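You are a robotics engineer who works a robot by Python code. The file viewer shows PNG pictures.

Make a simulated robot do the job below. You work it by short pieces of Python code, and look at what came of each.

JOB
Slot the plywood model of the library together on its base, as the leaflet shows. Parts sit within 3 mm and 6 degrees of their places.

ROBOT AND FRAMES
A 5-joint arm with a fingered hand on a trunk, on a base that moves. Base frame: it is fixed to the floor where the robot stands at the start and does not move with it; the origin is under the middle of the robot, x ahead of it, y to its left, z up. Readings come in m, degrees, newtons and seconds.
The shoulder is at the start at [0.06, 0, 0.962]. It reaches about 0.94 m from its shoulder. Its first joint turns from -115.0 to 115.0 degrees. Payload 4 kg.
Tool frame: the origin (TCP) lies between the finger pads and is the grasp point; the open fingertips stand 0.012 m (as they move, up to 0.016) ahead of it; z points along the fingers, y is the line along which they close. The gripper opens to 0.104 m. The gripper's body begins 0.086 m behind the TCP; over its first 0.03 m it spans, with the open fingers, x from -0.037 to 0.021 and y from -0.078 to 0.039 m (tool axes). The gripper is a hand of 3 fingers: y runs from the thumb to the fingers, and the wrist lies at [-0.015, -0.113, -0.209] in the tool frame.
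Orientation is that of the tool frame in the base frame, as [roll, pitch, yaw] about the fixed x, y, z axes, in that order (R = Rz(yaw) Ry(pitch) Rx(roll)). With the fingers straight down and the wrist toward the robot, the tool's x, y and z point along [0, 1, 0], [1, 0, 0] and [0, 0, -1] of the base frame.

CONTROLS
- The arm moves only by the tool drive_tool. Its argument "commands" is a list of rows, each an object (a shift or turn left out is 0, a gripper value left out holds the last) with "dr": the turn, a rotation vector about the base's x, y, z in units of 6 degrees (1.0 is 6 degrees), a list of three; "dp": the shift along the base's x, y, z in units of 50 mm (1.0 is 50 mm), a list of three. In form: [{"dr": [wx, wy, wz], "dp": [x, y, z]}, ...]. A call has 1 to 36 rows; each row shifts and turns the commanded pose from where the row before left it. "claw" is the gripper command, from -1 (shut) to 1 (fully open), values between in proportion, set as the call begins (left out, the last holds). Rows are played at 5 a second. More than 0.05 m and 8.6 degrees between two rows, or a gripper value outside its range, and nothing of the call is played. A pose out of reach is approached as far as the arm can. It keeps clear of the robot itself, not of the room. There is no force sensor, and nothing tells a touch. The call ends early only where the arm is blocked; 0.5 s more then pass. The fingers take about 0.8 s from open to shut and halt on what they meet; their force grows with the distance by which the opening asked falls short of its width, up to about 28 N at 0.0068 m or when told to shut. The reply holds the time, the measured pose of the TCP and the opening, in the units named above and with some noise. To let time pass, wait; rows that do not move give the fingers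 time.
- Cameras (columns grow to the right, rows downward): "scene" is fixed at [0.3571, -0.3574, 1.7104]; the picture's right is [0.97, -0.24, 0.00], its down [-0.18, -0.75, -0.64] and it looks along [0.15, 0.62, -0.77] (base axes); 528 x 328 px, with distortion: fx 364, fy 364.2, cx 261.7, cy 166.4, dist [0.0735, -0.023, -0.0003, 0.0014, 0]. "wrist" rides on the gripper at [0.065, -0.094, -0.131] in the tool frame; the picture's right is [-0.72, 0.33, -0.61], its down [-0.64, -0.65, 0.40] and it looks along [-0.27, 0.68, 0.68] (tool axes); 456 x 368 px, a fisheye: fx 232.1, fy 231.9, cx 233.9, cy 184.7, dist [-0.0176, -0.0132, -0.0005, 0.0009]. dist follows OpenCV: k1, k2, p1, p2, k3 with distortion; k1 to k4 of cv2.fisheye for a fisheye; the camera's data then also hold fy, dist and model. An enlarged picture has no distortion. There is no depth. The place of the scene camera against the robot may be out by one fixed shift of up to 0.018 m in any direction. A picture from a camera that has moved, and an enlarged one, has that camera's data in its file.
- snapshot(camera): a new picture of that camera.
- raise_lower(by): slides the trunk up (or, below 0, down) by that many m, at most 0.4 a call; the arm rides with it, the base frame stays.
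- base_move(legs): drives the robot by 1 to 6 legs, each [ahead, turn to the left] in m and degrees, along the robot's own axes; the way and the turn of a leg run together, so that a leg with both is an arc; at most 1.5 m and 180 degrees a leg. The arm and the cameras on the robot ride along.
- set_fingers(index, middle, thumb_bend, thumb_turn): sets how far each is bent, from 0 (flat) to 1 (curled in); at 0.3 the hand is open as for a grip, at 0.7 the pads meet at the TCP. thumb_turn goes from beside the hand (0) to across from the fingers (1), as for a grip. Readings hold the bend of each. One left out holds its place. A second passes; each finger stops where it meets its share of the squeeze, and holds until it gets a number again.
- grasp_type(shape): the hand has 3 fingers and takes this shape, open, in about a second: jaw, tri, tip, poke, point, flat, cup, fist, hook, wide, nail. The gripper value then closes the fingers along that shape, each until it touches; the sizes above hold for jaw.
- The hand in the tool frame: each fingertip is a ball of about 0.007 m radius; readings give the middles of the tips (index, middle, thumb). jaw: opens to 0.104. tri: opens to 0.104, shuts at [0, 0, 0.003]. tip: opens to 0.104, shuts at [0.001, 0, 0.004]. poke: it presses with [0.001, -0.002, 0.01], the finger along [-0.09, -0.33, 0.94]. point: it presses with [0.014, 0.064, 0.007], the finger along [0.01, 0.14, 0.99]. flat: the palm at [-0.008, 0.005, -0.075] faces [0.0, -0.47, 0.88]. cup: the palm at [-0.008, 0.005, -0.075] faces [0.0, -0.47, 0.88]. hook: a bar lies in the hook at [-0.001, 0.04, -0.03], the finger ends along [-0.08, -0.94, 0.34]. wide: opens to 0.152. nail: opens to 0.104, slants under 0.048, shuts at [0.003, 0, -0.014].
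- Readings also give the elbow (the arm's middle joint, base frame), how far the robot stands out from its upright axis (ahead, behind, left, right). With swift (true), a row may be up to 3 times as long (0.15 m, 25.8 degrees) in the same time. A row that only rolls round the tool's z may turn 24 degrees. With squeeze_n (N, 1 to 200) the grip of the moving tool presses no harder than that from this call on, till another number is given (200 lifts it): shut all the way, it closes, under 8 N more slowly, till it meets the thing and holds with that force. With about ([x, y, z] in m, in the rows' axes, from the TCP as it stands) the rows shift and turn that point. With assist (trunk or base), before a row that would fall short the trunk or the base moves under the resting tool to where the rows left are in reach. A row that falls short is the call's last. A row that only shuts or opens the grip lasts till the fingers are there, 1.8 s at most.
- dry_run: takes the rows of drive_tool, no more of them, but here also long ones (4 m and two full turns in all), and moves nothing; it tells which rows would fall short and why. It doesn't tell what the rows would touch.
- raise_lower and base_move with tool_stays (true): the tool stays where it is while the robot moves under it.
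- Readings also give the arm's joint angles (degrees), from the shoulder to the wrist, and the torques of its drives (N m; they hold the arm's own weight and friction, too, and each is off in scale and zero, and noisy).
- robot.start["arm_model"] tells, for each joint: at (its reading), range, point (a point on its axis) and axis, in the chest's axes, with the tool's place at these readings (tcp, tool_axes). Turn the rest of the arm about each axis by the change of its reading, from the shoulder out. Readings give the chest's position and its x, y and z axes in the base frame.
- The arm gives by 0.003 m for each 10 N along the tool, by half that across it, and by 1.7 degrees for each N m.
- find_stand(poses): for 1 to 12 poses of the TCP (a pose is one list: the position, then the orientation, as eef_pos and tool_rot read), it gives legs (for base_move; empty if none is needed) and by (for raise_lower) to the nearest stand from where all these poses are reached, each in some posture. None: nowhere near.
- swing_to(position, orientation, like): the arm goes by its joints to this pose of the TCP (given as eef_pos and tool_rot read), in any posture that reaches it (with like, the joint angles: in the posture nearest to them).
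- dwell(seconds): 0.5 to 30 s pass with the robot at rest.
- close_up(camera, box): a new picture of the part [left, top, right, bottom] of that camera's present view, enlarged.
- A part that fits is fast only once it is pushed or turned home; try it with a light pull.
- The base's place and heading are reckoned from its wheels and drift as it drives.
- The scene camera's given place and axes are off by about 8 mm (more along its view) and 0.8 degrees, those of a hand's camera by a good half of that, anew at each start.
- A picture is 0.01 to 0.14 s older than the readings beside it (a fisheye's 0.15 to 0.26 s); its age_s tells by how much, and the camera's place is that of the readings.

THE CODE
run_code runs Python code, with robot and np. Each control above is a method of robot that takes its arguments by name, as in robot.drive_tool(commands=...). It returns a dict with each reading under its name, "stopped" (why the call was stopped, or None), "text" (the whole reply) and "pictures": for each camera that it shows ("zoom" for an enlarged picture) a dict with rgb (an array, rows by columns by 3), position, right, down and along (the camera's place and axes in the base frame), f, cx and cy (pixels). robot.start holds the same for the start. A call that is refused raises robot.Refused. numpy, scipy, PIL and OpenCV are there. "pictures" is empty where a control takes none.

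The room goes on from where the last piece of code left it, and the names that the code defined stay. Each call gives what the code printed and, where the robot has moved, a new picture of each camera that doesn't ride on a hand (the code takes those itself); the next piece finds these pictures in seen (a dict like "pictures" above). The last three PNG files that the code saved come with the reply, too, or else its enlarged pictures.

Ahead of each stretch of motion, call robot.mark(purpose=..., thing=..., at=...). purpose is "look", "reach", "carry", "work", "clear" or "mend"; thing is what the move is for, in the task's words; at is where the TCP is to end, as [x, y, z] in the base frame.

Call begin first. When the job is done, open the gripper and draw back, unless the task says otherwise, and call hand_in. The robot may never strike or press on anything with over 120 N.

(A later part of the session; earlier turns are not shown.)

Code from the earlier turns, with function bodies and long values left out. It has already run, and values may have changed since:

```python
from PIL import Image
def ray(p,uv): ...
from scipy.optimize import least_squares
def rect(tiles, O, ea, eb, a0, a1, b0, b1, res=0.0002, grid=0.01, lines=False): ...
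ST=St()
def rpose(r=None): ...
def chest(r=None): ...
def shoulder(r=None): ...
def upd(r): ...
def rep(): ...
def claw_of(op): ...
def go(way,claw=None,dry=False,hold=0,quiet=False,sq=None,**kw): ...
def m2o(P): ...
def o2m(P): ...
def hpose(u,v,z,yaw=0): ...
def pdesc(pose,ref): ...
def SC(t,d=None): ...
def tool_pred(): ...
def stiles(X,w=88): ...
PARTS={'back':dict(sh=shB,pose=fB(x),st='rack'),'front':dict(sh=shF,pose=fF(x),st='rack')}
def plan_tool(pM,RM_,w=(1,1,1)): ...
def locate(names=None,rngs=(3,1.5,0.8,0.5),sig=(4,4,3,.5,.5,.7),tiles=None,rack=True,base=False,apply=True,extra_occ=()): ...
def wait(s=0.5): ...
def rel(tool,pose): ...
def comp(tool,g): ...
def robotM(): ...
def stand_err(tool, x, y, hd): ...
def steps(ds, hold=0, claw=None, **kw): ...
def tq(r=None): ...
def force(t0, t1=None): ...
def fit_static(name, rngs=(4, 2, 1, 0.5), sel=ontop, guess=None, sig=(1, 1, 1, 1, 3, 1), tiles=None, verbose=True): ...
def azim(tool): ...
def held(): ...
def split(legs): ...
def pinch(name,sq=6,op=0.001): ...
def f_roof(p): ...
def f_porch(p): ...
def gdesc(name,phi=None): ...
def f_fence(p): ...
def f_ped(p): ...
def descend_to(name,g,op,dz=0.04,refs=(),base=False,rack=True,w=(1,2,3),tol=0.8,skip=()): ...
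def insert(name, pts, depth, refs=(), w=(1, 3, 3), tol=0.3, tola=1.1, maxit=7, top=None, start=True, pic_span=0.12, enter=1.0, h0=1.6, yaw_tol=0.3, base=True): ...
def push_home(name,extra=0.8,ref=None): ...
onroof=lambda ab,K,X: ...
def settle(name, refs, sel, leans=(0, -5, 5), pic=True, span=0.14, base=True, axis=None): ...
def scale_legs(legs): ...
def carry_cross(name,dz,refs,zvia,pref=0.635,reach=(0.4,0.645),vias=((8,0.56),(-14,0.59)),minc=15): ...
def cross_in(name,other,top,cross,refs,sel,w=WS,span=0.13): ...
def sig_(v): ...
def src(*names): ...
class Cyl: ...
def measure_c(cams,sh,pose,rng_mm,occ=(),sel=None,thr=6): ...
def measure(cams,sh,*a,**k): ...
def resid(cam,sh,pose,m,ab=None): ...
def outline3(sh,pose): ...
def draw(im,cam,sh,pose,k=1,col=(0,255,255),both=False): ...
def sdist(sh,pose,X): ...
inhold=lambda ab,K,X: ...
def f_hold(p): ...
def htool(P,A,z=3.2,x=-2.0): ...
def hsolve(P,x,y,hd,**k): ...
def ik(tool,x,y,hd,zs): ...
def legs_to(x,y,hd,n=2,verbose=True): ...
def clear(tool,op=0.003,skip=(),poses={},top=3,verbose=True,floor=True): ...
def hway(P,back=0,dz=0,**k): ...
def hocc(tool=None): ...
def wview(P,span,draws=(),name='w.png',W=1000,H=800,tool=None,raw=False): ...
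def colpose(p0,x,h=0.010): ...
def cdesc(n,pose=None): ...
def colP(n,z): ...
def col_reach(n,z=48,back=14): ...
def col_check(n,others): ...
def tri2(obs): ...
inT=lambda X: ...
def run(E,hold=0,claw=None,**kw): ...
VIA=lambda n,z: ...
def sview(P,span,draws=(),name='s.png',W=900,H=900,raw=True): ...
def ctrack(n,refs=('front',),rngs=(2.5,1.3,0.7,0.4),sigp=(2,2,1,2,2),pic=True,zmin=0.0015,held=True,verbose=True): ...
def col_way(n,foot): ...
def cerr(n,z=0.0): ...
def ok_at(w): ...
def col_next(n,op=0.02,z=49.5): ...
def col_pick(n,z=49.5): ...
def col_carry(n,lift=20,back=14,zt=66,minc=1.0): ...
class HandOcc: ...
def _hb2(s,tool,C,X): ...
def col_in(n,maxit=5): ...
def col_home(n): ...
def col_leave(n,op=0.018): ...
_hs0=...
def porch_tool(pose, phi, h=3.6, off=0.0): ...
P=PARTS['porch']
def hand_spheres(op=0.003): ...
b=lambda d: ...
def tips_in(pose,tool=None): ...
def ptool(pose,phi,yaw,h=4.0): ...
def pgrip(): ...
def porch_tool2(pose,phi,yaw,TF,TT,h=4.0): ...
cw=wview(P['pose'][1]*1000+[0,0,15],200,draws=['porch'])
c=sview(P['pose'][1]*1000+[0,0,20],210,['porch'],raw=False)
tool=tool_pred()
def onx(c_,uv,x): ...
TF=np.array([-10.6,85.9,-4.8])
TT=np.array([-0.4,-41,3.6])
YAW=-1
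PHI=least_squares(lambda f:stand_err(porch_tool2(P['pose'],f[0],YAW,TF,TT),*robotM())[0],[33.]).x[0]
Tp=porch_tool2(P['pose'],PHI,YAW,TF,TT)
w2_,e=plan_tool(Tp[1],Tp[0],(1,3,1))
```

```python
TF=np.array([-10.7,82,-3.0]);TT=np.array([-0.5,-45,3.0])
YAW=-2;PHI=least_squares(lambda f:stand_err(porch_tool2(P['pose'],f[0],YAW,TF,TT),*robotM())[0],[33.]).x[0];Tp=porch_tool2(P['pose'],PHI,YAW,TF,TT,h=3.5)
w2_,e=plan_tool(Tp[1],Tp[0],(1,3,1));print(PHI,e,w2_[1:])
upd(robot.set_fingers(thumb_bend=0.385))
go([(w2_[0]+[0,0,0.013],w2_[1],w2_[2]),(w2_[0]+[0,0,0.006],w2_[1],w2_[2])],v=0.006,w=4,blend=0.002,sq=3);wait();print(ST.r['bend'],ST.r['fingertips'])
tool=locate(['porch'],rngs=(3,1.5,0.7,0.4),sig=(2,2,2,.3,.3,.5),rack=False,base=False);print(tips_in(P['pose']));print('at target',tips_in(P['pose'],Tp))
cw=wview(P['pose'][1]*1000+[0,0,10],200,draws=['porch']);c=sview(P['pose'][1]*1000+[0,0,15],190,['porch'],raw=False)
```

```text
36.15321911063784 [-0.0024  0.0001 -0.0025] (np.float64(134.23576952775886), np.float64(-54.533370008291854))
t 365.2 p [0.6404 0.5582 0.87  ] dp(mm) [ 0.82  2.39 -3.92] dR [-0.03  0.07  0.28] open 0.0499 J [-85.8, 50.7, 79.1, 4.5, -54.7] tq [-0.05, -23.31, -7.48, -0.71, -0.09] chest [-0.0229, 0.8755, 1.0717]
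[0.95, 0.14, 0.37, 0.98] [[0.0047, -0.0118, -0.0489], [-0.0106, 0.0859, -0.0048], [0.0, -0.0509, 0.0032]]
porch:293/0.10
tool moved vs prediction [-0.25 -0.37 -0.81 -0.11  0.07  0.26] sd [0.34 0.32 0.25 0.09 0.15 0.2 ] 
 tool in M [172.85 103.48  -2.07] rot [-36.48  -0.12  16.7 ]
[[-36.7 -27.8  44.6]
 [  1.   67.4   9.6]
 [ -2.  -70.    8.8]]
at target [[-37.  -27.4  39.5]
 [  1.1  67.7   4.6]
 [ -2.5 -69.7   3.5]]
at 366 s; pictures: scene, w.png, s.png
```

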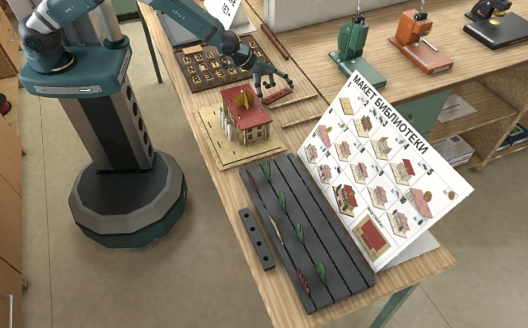

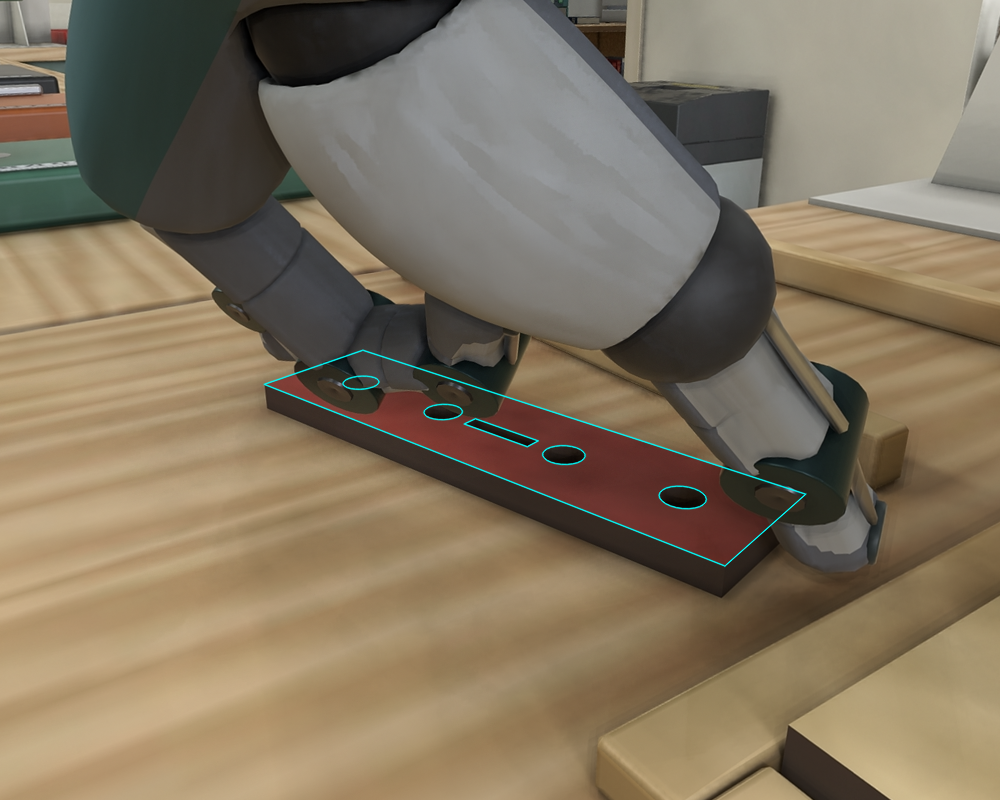

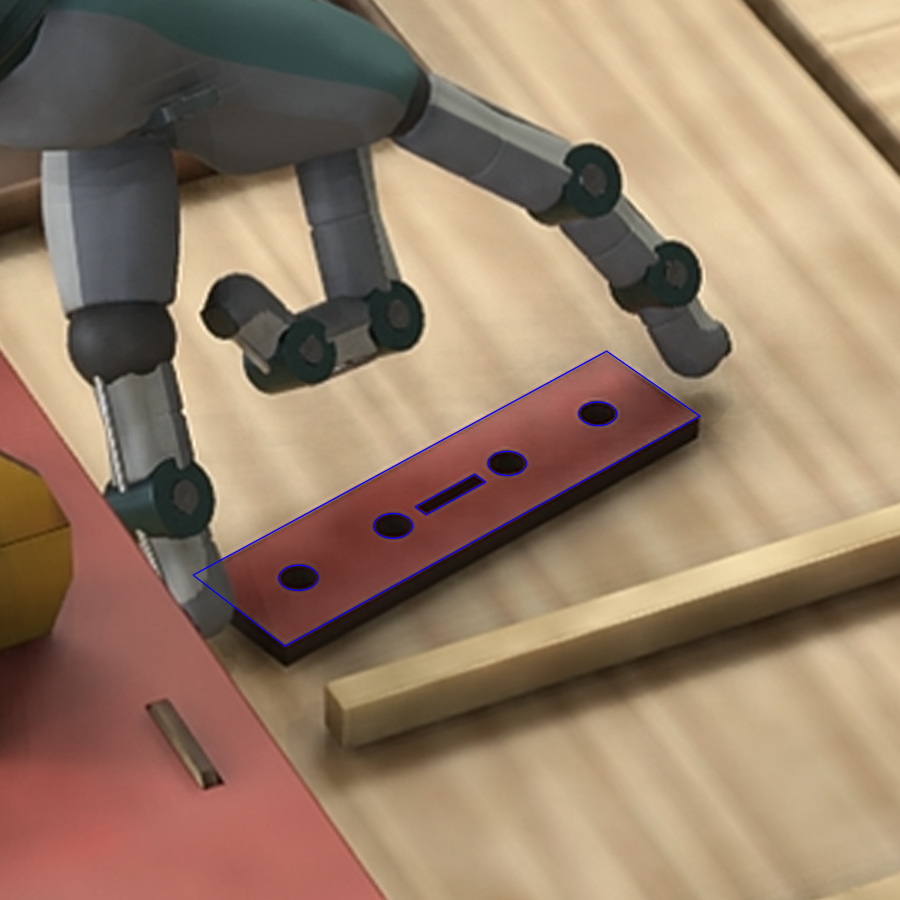

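```python
t0=tq();steps([[0,0,-2.5],[0,0,-5.0]]);wait();print(force(t0))
tool=locate(['porch'],rngs=(2,1,0.5),sig=(1.5,1.5,1.5,.2,.2,.3),rack=False,base=False);F=tips_in(P['pose']);print(F)
if abs(F[1,2]-4.4)<1.0 and abs(F[2,2]-3.8)<1.0:
    upd(robot.set_fingers(middle=0.22,thumb_bend=0.48));print(ST.r['bend'],ST.r['fingertips']);wait(0.7);print(ST.r['bend'],ST.r['fingertips'],force(t0))
    fit_static('porch',rngs=(2,1,0.5),sel=None,sig=(2,2,0.05,0.05,0.05,1));tool=locate(['porch'],rngs=(2,1,0.5),sig=(1,1,1.5,.2,.2,.3),rack=False,base=False);print(tips_in(P['pose']))
cw=wview(P['pose'][1]*1000+[0,0,10],200,draws=['porch']);c=sview(P['pose'][1]*1000+[0,0,15],190,['porch'],raw=False)
```

```text
[ 0.1  0.1 -0. ]
porch:228/0.17
tool moved vs prediction [ 0.57 -0.3   0.49 -0.02 -0.01  0.05] sd [0.31 0.28 0.21 0.09 0.12 0.16] 
 tool in M [173.42 103.18  -6.58] rot [-36.51  -0.14  16.75]
[[-36.3 -27.4  40.1]
 [  1.3  67.9   5.1]
 [ -1.5 -69.5   4.3]]
[0.95, 0.15, 0.43, 1.0] [[0.0047, -0.0118, -0.0489], [-0.0104, 0.0839, -0.0034], [-0.0017, -0.0423, 0.0029]]
[0.95, 0.15, 0.44, 1.0] [[0.0047, -0.0118, -0.0489], [-0.0117, 0.084, -0.0032], [-0.0017, -0.0423, 0.0029]] [-0.3 -0.   0.7]
porch:392/0.09
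porch moved [ 3.57  0.45  0.   -0.    0.   -0.34] sd [0.11 0.08 0.05 0.05 0.05 0.12]
porch:222/0.12
tool moved vs prediction [ 0.18 -0.09  0.18  0.01 -0.09  0.02] sd [0.33 0.29 0.22 0.09 0.11 0.16] 
 tool in M [173.6  103.09  -6.4 ] rot [-36.51  -0.23  16.74]
[[-36.5 -31.1  40.3]
 [  2.4  62.6   4.9]
 [ -0.3 -64.2   4.9]]
at 369 s; pictures: scene, w.png, s.png
```

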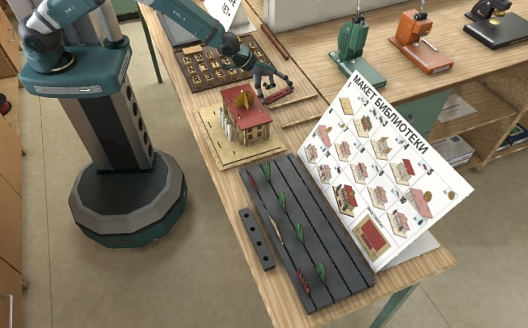

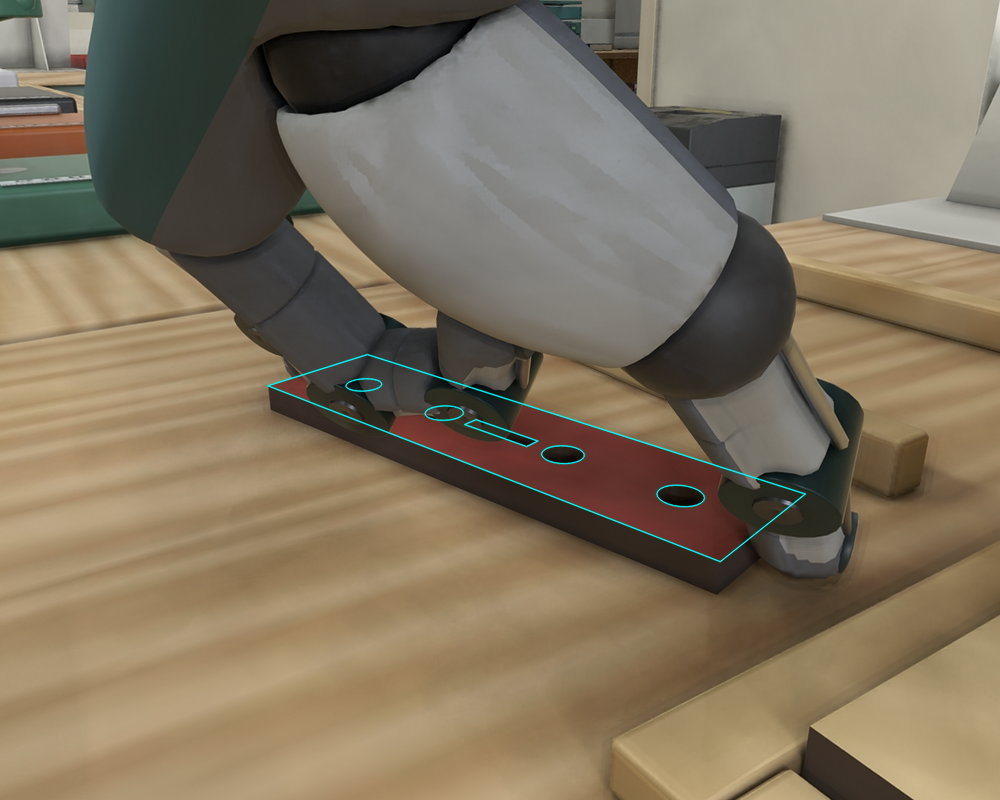

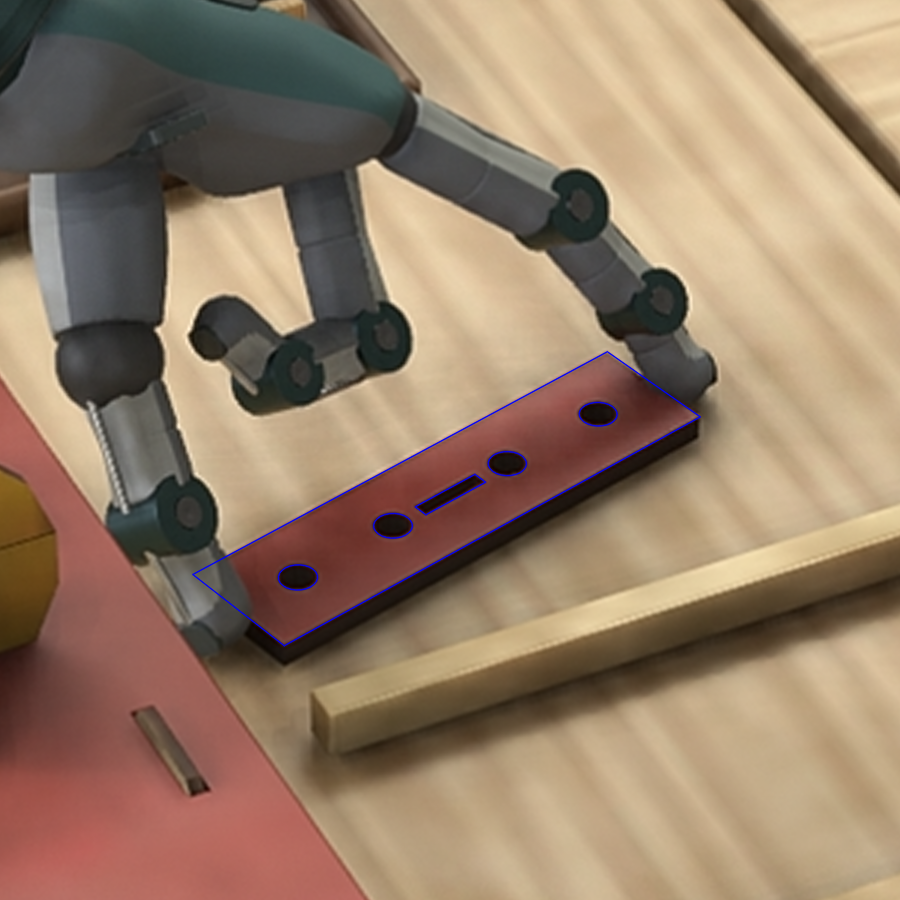

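```python
steps([[0,0,-1.2],[0,0,-2.4]],hold=1);wait();print(force(t0),ST.r['bend'],ST.r['fingertips'])
fit_static('porch',rngs=(2,1,0.5),sel=None,sig=(2,2,0.05,0.05,0.05,1));tool=locate(['porch'],rngs=(2,1,0.5),sig=(1,1,1.5,.2,.2,.3),rack=False,base=False);print(tips_in(P['pose']))
Rp=P['pose'][0];cw=wview(P['pose'][1]*1000+Rp@[0,-55,3],60,W=900,H=700);c=sview(P['pose'][1]*1000+Rp@[0,55,3],60,W=900,H=700,raw=False)
```

```text
[-1.9  0.5  4.9] [0.95, 0.15, 0.44, 1.0] [[0.0047, -0.0118, -0.0489], [-0.0117, 0.084, -0.0032], [-0.002, -0.0441, 0.0027]]
porch:390/0.10
porch moved [ 0.11  0.07 -0.   -0.    0.01 -0.07] sd [0.11 0.08 0.05 0.05 0.05 0.12]
porch:218/0.17
tool moved vs prediction [ 0.17  0.35  1.76  0.   -0.12  0.06] sd [0.32 0.28 0.21 0.09 0.11 0.16] 
 tool in M [173.77 103.44  -7.04] rot [-36.53  -0.36  16.76]
[[-36.7 -31.1  39.6]
 [  2.   62.7   4.5]
 [ -0.3 -65.9   4.7]]
at 370 s; pictures: scene, w.png, s.png
```

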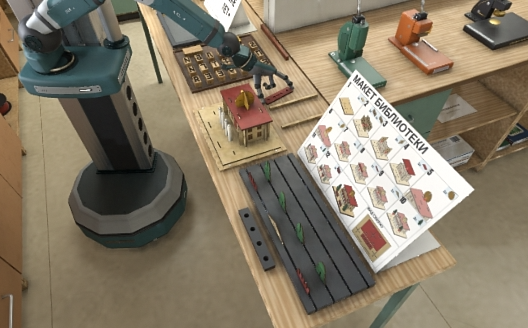

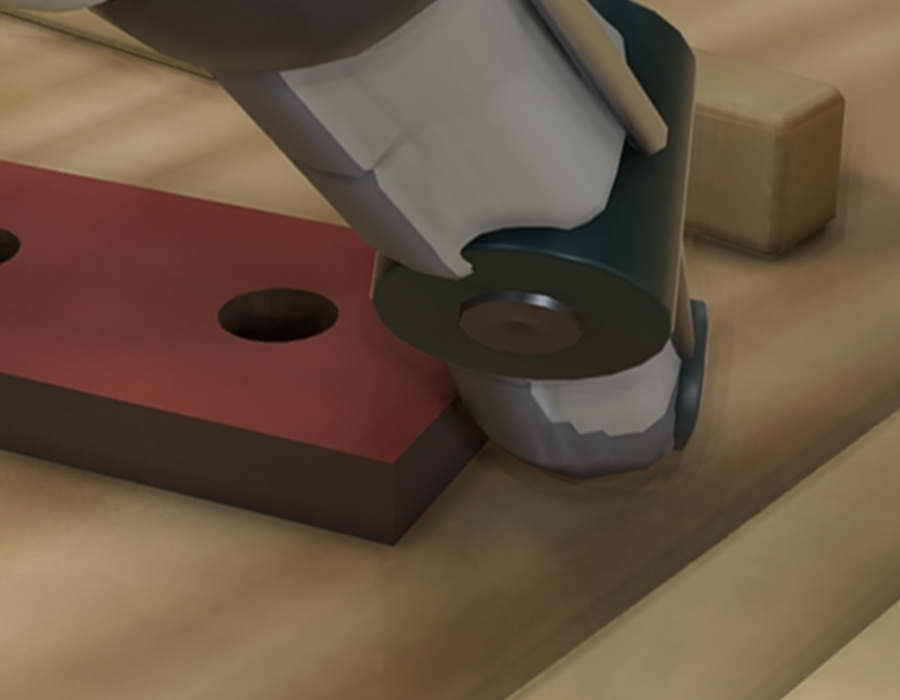

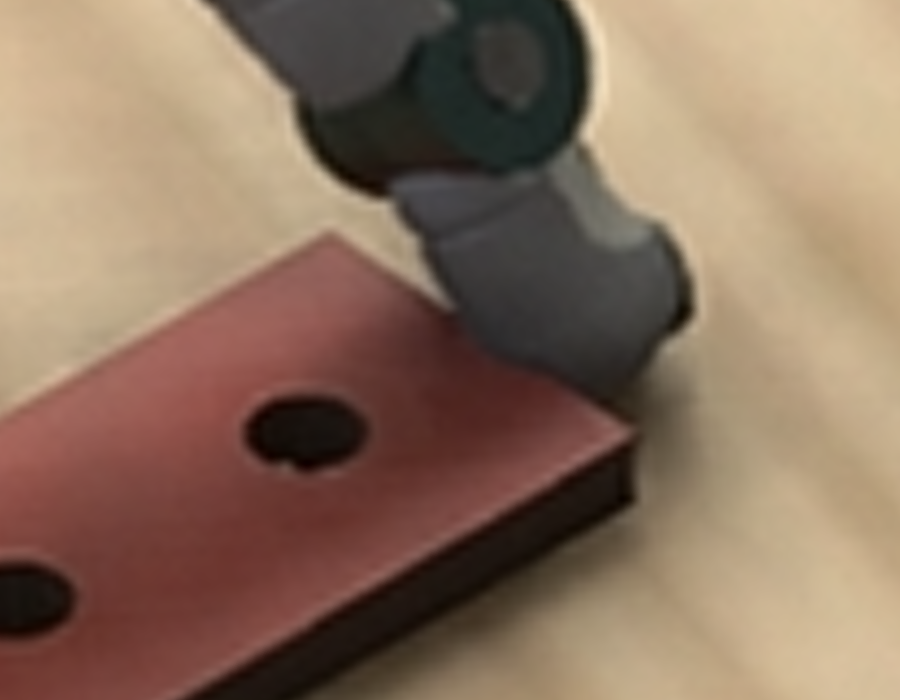

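```python
steps([[0,0,0.9],[0,0,1.7]],hold=3);print(force(t0),ST.r['bend'],ST.r['fingertips'])
P['st']='held';pose0=P['pose'];tl_=tool_pred();P['grip']=rel((tl_[0],np.r_[tl_[1][:2],-0.0068]),P['pose'])
steps([[0,0,1],[0,0,2.5],[0,0,5],[0,0,8],[0,0,11]]);wait();print(force(t0),ST.r['bend'],ST.r['fingertips'])
P['pose']=comp(tool_pred(),P['grip'])
cw=wview(P['pose'][1]*1000+[0,0,5],200,draws=['porch']);c=sview(P['pose'][1]*1000+[0,0,15],190,['porch'],raw=False)
```

```text
[1.  0.  2.6] [0.95, 0.15, 0.44, 1.0] [[0.0047, -0.0118, -0.0489], [-0.0117, 0.084, -0.0032], [-0.0024, -0.0441, 0.0027]]
[-0.4  0.3  0.4] [0.95, 0.17, 0.45, 1.0] [[0.0047, -0.0118, -0.0489], [-0.0108, 0.0798, -0.0015], [-0.0009, -0.041, 0.003]]
at 373 s; pictures: scene, w.png, s.png
```

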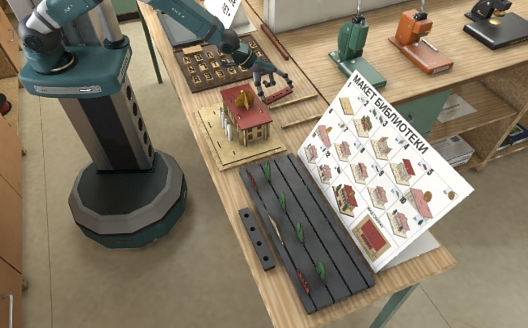

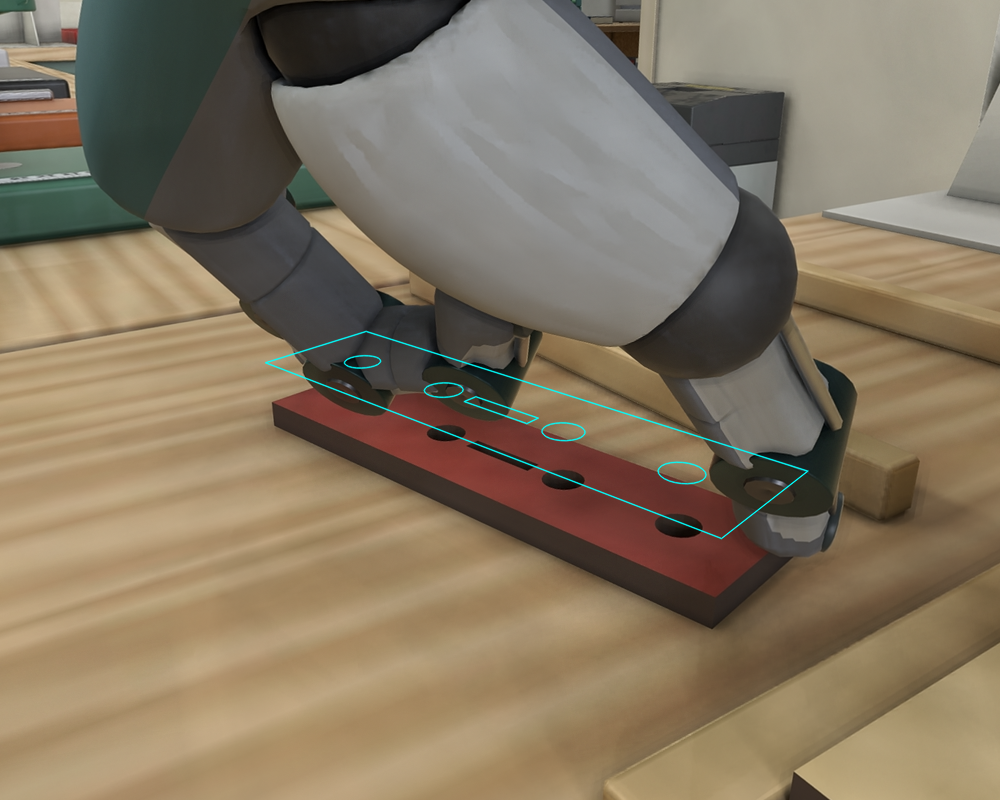

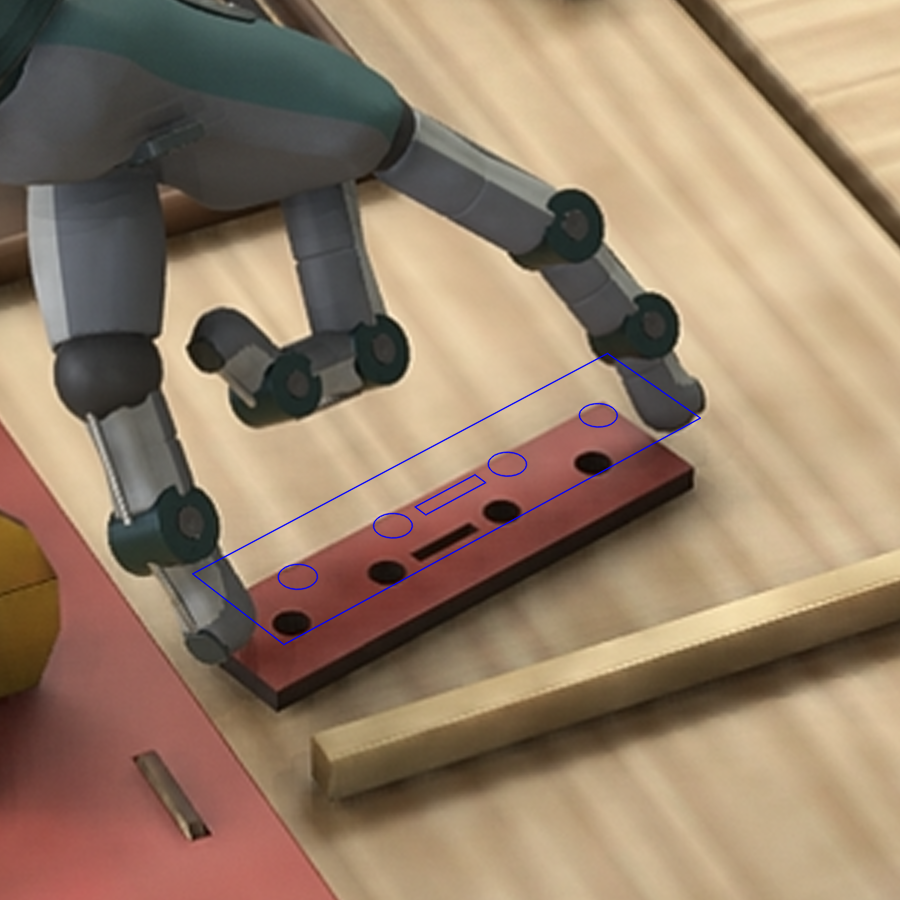

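```python
P['st']='table';P['pose']=pose0;fit_static('porch',rngs=(3,2,1,0.5),sel=None,sig=(2,2,0.05,0.05,0.05,2));print(pdesc(P['pose'],hpose(0,0,0)))
tool=locate(['porch'],rngs=(3,1.5,0.7,0.4),sig=(2,2,2,.3,.3,.5),rack=False,base=False)
upd(robot.set_fingers(middle=0.14,thumb_bend=0.40));print(ST.r['bend'],ST.r['fingertips'])
steps([[0,0,-1.5],[0,0,-3],[0,0,-4]],squeeze_n=8);wait();print(ST.r['bend'],ST.r['fingertips'])
tool=locate(['porch'],rngs=(2,1,0.5),sig=(1.5,1.5,1.5,.2,.2,.3),rack=False,base=False);F=tips_in(P['pose']);print(F)
```

```text
porch:386/0.09
porch moved [-1.39 -0.2  -0.   -0.01  0.01 -0.55] sd [0.1  0.08 0.05 0.05 0.05 0.11]
[194.64 104.77  -9.06  -0.03   0.01 -75.67]
porch:310/0.11
tool moved vs prediction [-0.68 -0.4  -2.57 -0.07  0.12  0.  ] sd [0.31 0.28 0.25 0.09 0.14 0.17] 
 tool in M [173.09 103.04   3.09] rot [-36.58  -0.24  16.8 ]
[0.95, 0.14, 0.43, 1.0] [[0.0047, -0.0118, -0.0489], [-0.0109, 0.0867, -0.0043], [-0.0007, -0.0448, 0.0034]]
[0.95, 0.14, 0.41, 1.0] [[0.0047, -0.0118, -0.0489], [-0.0109, 0.0867, -0.0043], [-0.0016, -0.0461, 0.0035]]
porch:303/0.12
tool moved vs prediction [ 0.47 -0.18  0.54 -0.    0.02  0.01] sd [0.26 0.24 0.2  0.08 0.11 0.14] 
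 tool in M [173.56 102.86  -0.38] rot [-36.58  -0.23  16.82]
[[-35.8 -30.4  46.3]
 [  0.7  66.5  11.1]
 [  1.2 -66.9  10.7]]
at 376 s; pictures: scene, 3111_zoom.png, 3112_zoom.png, 3113_zoom.png
```

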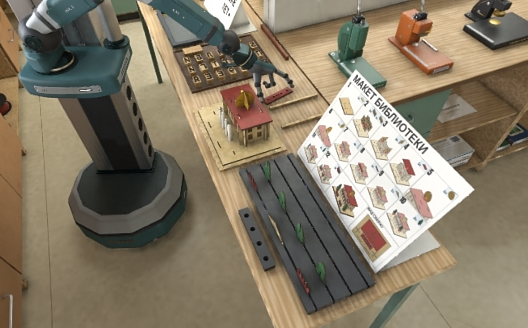

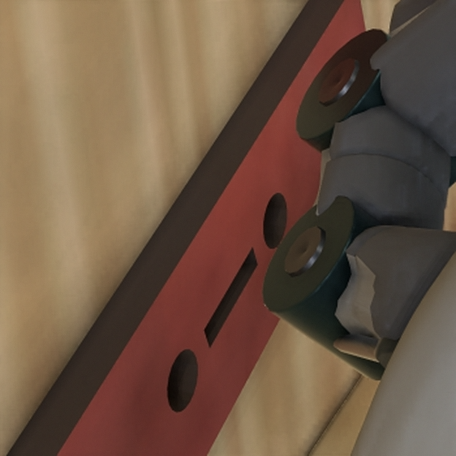

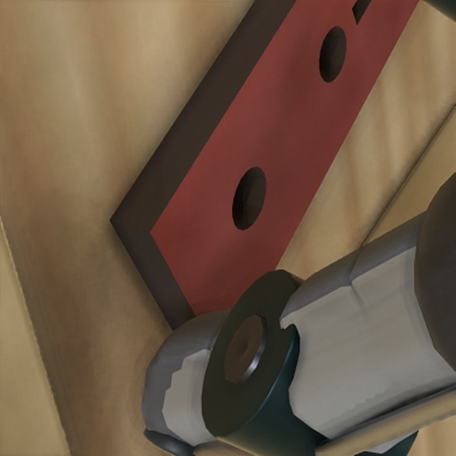

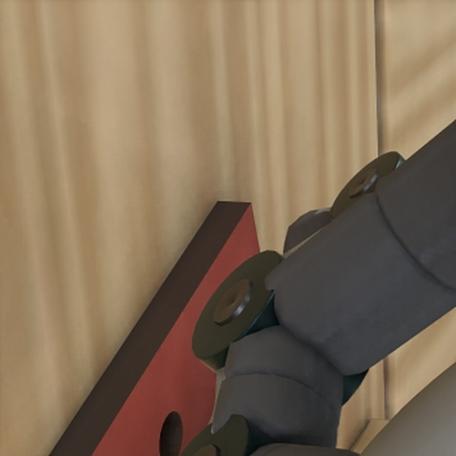

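```python
t0=tq();steps([[0,0,-3],[0,0,-5.2],[0,0,-6.0]]);wait();print(force(t0),ST.r['fingertips'])
tool=locate(['porch'],rngs=(2,1,0.5),sig=(1.5,1.5,1.5,.2,.2,.3),rack=False,base=False);F=tips_in(P['pose']);print(F)
if 4.2<F[1,2]<5.9 and 4.0<F[2,2]<5.5:
    upd(robot.set_fingers(middle=0.24,thumb_bend=0.50));print(ST.r['bend'],ST.r['fingertips']);wait(0.7);print(ST.r['bend'],ST.r['fingertips'],force(t0))
    fit_static('porch',rngs=(2,1,0.5),sel=None,sig=(2,2,0.05,0.05,0.05,1));tool=locate(['porch'],rngs=(2,1,0.5),sig=(1,1,1.5,.2,.2,.3),rack=False,base=False);print(tips_in(P['pose']))
Rp=P['pose'][0];cw=wview(P['pose'][1]*1000+Rp@[0,-55,3],60,W=900,H=700);c=sview(P['pose'][1]*1000+Rp@[0,55,3],60,W=900,H=700,raw=False)
```

```text
[-0.6 -0.   0.6] [[0.0047, -0.0118, -0.0489], [-0.0109, 0.0867, -0.0043], [-0.0016, -0.0461, 0.0035]]
porch:225/0.13
tool moved vs prediction [-0.24  0.07 -0.26 -0.02  0.    0.03] sd [0.32 0.28 0.21 0.09 0.12 0.16] 
 tool in M [173.31 102.94  -6.64] rot [-36.6   -0.24  16.85]
[[-35.9 -30.6  40. ]
 [  0.5  66.2   4.9]
 [  1.1 -67.1   4.5]]
[0.95, 0.15, 0.46, 1.0] [[0.0047, -0.0118, -0.0489], [-0.0124, 0.0833, -0.0031], [-0.0017, -0.0399, 0.0029]]
[0.95, 0.15, 0.46, 1.0] [[0.0047, -0.0118, -0.0489], [-0.0124, 0.0833, -0.0031], [-0.0017, -0.0399, 0.0029]] [-1.2 -0.6  4.1]
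porch:382/0.08
porch moved [ 3.09  0.4   0.   -0.    0.   -1.2 ] sd [0.11 0.08 0.05 0.05 0.05 0.12]
porch:235/0.21
tool moved vs prediction [-0.07 -0.19  1.94 -0.02 -0.19 -0.11] sd [0.32 0.27 0.21 0.09 0.11 0.15] 
 tool in M [173.24 102.74  -4.7 ] rot [-36.65  -0.39  16.68]
[[-35.5 -34.6  41.9]
 [  1.2  59.7   7.3]
 [  1.7 -64.1   6.3]]
at 379 s; pictures: scene, w.png, s.png
```

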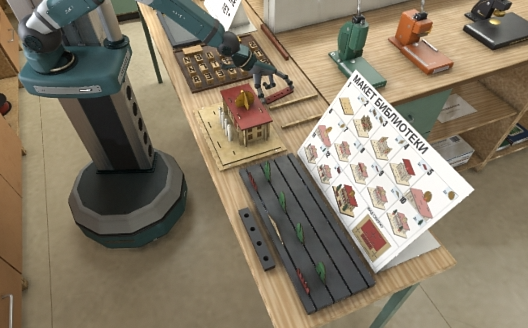

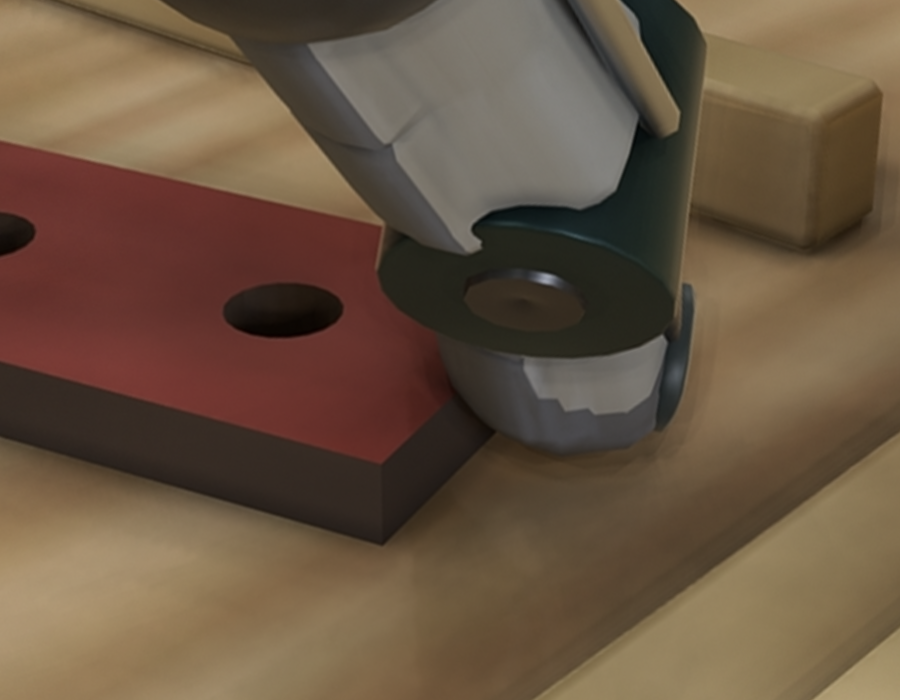

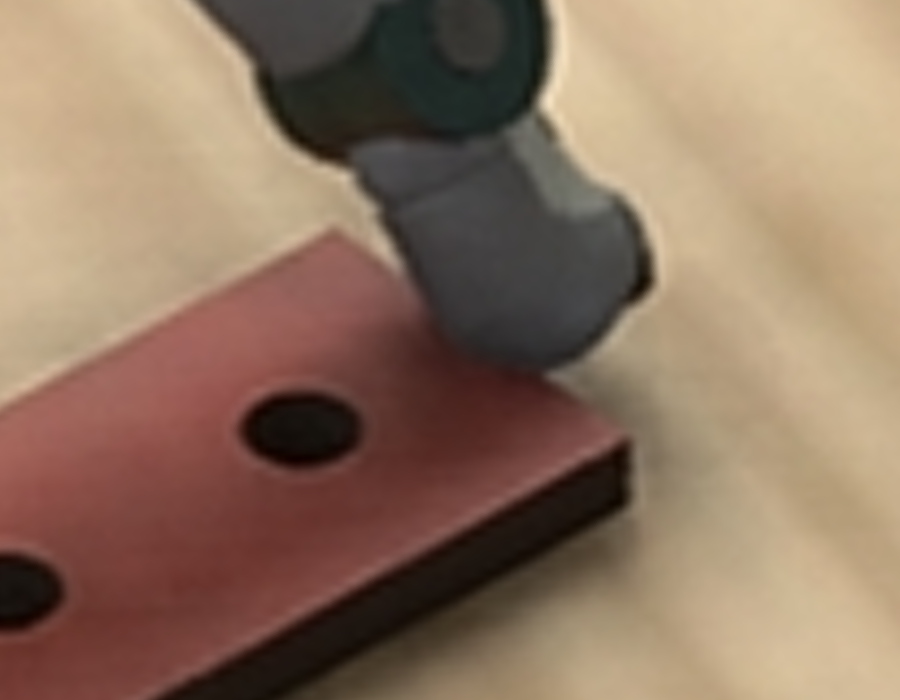

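```python
g=np.array([[u,v,0] for u in np.linspace(-0.16,0.33,16) for v in np.linspace(0.09,0.32,9)]);tl=[SC(t) for t in stiles(g)]
im=rect(tl,[0,0,-0.012],[1,0,0],[0,1,0],-0.17,0.33,0.08,0.33,res=0.0003,grid=0.02,lines=False);Image.fromarray(im).save('lane.png')
c=sview((-90,215,0),200,W=1100,H=900,raw=False);cs_=c
```

```text
at 379 s; pictures: lane.png, s.png
```

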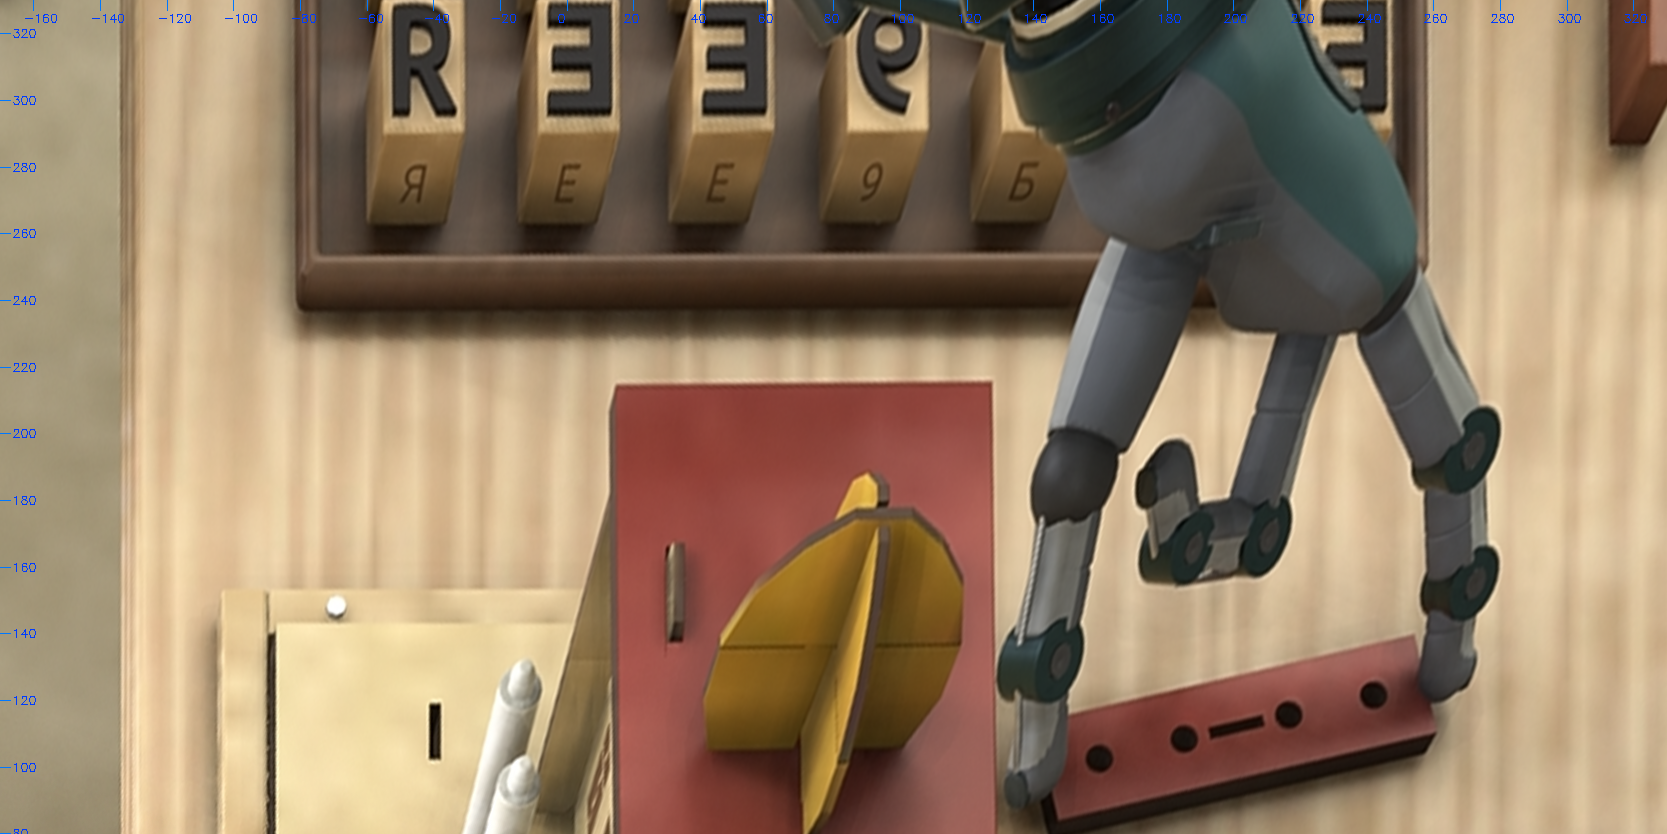

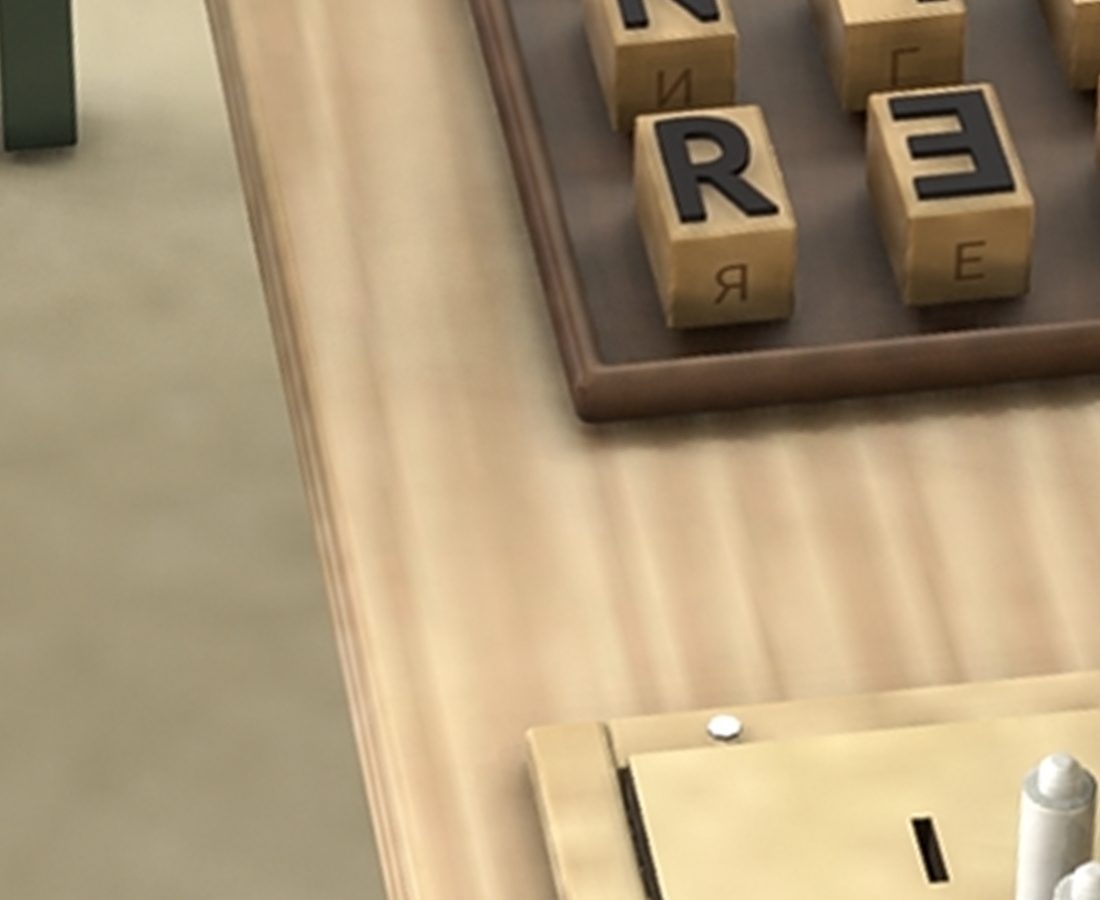

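```python
P['st']='table'
def hand_spheres(op=0.003): return _hs0(op)
def clear(tool,op=0.003,skip=(),poses={},top=3,verbose=True,floor=True):
    Sp,nm=hand_spheres(op);X=tool[1]+Sp[:,:3]/1000@tool[0].T;res=[]
    def add(n,d):d=d-Sp[:,3];i=d.argmin();res.append((round(float(d[i]),1),n,nm[i]))
    for n,p in PARTS.items():
        if n in skip or (p['st']=='held' and n not in poses):continue
        add(n,sdist(p['sh'],poses.get(n,p['pose']),X))
    if floor:
        def bx(lo,hi):
            q=np.maximum(np.array(lo)-X*1000,X*1000-np.array(hi));return np.linalg.norm(np.maximum(q,0),axis=1)+np.minimum(q.max(1),0)
        add('table',bx((-133,-637,-60),(400,1600,-12)));add('rack',bx((-62,-615,-12),(127,-165,5.9)));add('base',np.minimum(bx((-90,-130,-12),(100,130,0)),bx((-105,-146,-12),(116,146,-5))));add('holder',bx((-103,-481,-12),(-75,-300,2)))
        add('tray',np.minimum(bx((-81,237,-12),(260,600,0)),bx((-62,258,-12),(245,600,20))))
        inl=(X[:,1]<-0.15)&(X[:,1]>-0.60)&(X[:,2]<0.27);add('leaflet',np.where(inl,(140.4+(X[:,2]*1000+10)*0.555-X[:,0]*1000)*0.874,999))
    res.sort()
    if verbose:print('  clearance',res[:top])
    return res[0][0]
SI=np.array([6.0,29.2,5.0]);STb=np.array([0,-28.5,3.3])
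def slide_tool(pose,h=8.7,x0=30):
    ps=(pose[0],pose[1]+pose[0]@[0,0.013,0])
    f=least_squares(lambda f:stand_err(porch_tool2(ps,f[0],0,SI,STb,h),*robotM())[0],[x0]).x[0];return porch_tool2(ps,f,0,SI,STb,h),f
for u,v,a in[(197.7,105.2,13.1),(186,178,12),(140,191,10),(40,191,9),(-60,191,10),(-117,191,10),(-117,191,14)]:
    T,f=slide_tool(hpose(u,v,-9.06,a-90));w,e=plan_tool(T[1],T[0],(1,3,1));print((u,v,a),'lean %.1f'%f,'az',np.round(azim(T),1),ik(T,*robotM(),0.195),ok_at(w) if np.linalg.norm(w[0]-ST.p)<1 else None,end='');clear(T,0.044,skip=['porch'])
```

```text
(197.7, 105.2, 13.1) lean 32.6 az [-24.1  51.4] [-86.592  53.178  74.824   0.648   0.597] True  clearance [(3.9, 'table', 'thumb0'), (48.3, 'tray', 'cam0'), (50.0, 'roof', 'wrist0')]
(186, 178, 12) lean 24.9 az [-19.8  47. ] [-91.034  48.289  81.942   2.778   0.573] True  clearance [(4.0, 'table', 'thumb0'), (36.0, 'tray', 'index1'), (51.6, 'base', 'thumb0')]
(140, 191, 10) lean 23.0 az [-20.2  46. ] [-90.593  41.921  93.729  -1.658   0.529] True  clearance [(4.0, 'table', 'thumb0'), (26.8, 'tray', 'index1'), (35.5, 'base', 'thumb0')]
(40, 191, 9) lean 25.6 az [-23.4  47.4] [-87.407  30.804 115.925 -14.127   0.432] True  clearance [(4.0, 'table', 'thumb0'), (26.6, 'tray', 'index1'), (32.0, 'base', 'middle0')]
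(-60, 191, 10) lean 32.6 az [-27.3  51.4] [-83.43   22.091 136.255 -29.751   0.328] True  clearance [(3.9, 'table', 'thumb0'), (23.3, 'tray', 'index1'), (34.3, 'base', 'middle0')]
(-117, 191, 10) lean 37.6 az [-30.2  54.5] [-80.463  18.836 146.944 -40.308   0.269] True  clearance [(3.9, 'table', 'thumb0'), (21.2, 'tray', 'index1'), (35.5, 'base', 'middle0')]
(-117, 191, 14) lean 44.6 az [-29.6  59.2] [-81.079  21.435 149.217 -49.827   0.257] False  clearance [(3.9, 'table', 'thumb0'), (15.9, 'tray', 'index1'), (40.0, 'base', 'middle0')]
at 379 s; pictures: scene
```

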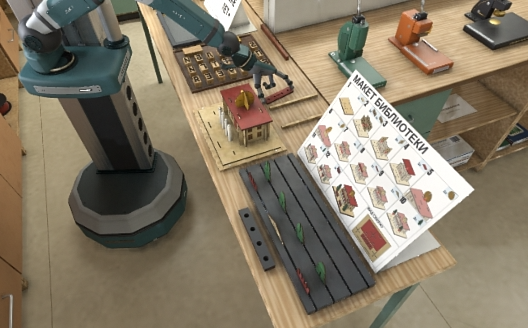

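```python
robot.mark(purpose='mend',thing='porch plate',at=[float(a) for a in m2o(slide_tool(P['pose'])[0][1])])
steps([[0,0,4],[0,0,12],[2,1,24],[6,2,34]])
z0=chest()[0][2];pz=rpose()[0];r=upd(robot.raise_lower(by=-0.17,tool_stays=True));print(chest()[0][2]-z0,(rpose()[0]-pz)*1000);ST.sh=shoulder();rep()
fit_static('porch',rngs=(3,2,1,0.5),sel=None,sig=(2,2,0.05,0.05,0.05,2));print(pdesc(P['pose'],hpose(0,0,0)))
for u,v,a in[(-117,191,10),(-117,191,14),(-117,191,17)]:
    T,f=slide_tool(hpose(u,v,-9.06,a-90));w,e=plan_tool(T[1],T[0],(1,3,1));print((u,v,a),'lean %.1f'%f,ik(T,*robotM(),o2m(ST.sh)[2]),ok_at(w))
```

```text
-0.17000000000000015 [0.4 0.2 0.5]
t 382.9 p [0.6472 0.56   0.8991] dp(mm) [ 1.84  1.62 -4.12] dR [0.06 0.11 0.04] open 0.0401 J [-86.1, 37.5, 68.2, 28.7, -54.4] tq [0.02, -21.22, -8.25, -0.76, -0.09] chest [-0.0235, 0.875, 0.9017]
porch:422/0.07
porch moved [ 2.63  1.03  0.   -0.    0.01 -0.55] sd [0.08 0.07 0.05 0.05 0.05 0.1 ]
[200.36 106.21  -9.06  -0.05   0.03 -77.43]
(-117, 191, 10) lean 37.5 [-80.533 -10.969 140.756  -4.232   0.304] True
(-117, 191, 14) lean 44.4 [-81.149 -11.612 144.491 -11.942   0.283] True
(-117, 191, 17) lean 50.9 [-81.635 -11.541 147.926 -19.999   0.264] False
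at 383 s; pictures: scene, 3153_zoom.png
```

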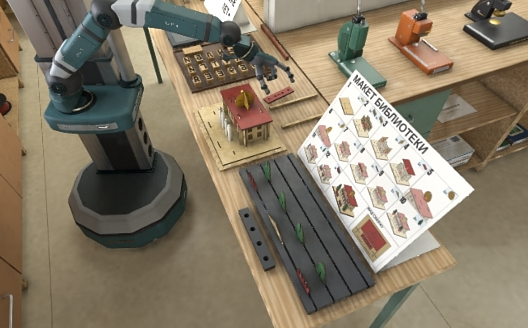

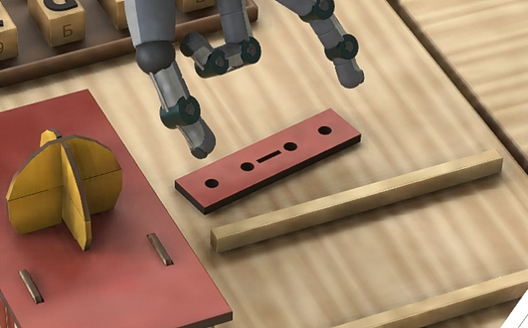

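```python
T,f=slide_tool(P['pose']);w,e=plan_tool(T[1],T[0],(1,3,1));print(f,w[1:])
way=[(w[0]+[0,0,0.024],w[1],w[2]),(w[0]+[0,0,0.012],w[1],w[2])]
go(way,v=0.008,w=3,blend=0.004,claw=claw_of(0.044));wait();print(ST.r['shape'],ST.r['opening'],ST.r['bend'],ST.r['fingertips'])
tool=locate(['porch'],rngs=(4,2,1,0.5),sig=(3,3,3,.3,.3,.5),rack=False,base=False);F=tips_in(P['pose']);print(F)
cw=wview(P['pose'][1]*1000+[0,0,10],160,draws=['porch']);c=sview(P['pose'][1]*1000+[0,0,15],160,['porch'],raw=False)
```

```text
31.487347595758745 (np.float64(129.78045172974015), np.float64(-41.79715656444316))
t 384.8 p [0.6791 0.5663 0.8865] dp(mm) [ 1.12  0.99 -4.11] dR [-0.13  0.19  0.32] open 0.0439 J [-86.8, 41.6, 65.0, 23.4, -42.1] tq [-0.15, -23.05, -8.44, -0.7, -0.08] chest [-0.0235, 0.875, 0.9017]
jaw 0.0439 [0.53, 0.53, 0.53, 1.0] [[0.0061, 0.0295, 0.0035], [-0.0103, 0.0295, 0.0038], [0.0001, -0.0302, 0.0025]]
porch:402/0.12
tool moved vs prediction [-0.72  0.22 -2.28  0.02  0.41 -0.04] sd [0.05 0.07 0.06 0.06 0.06 0.08] 
 tool in M [211.65 108.74  14.41] rot [-30.8   -6.22   7.01]
[[ -1.2  41.6  19.5]
 [ 12.9  40.   27.7]
 [ -1.  -18.4  19.1]]
at 385 s; pictures: scene, w.png, s.png
```

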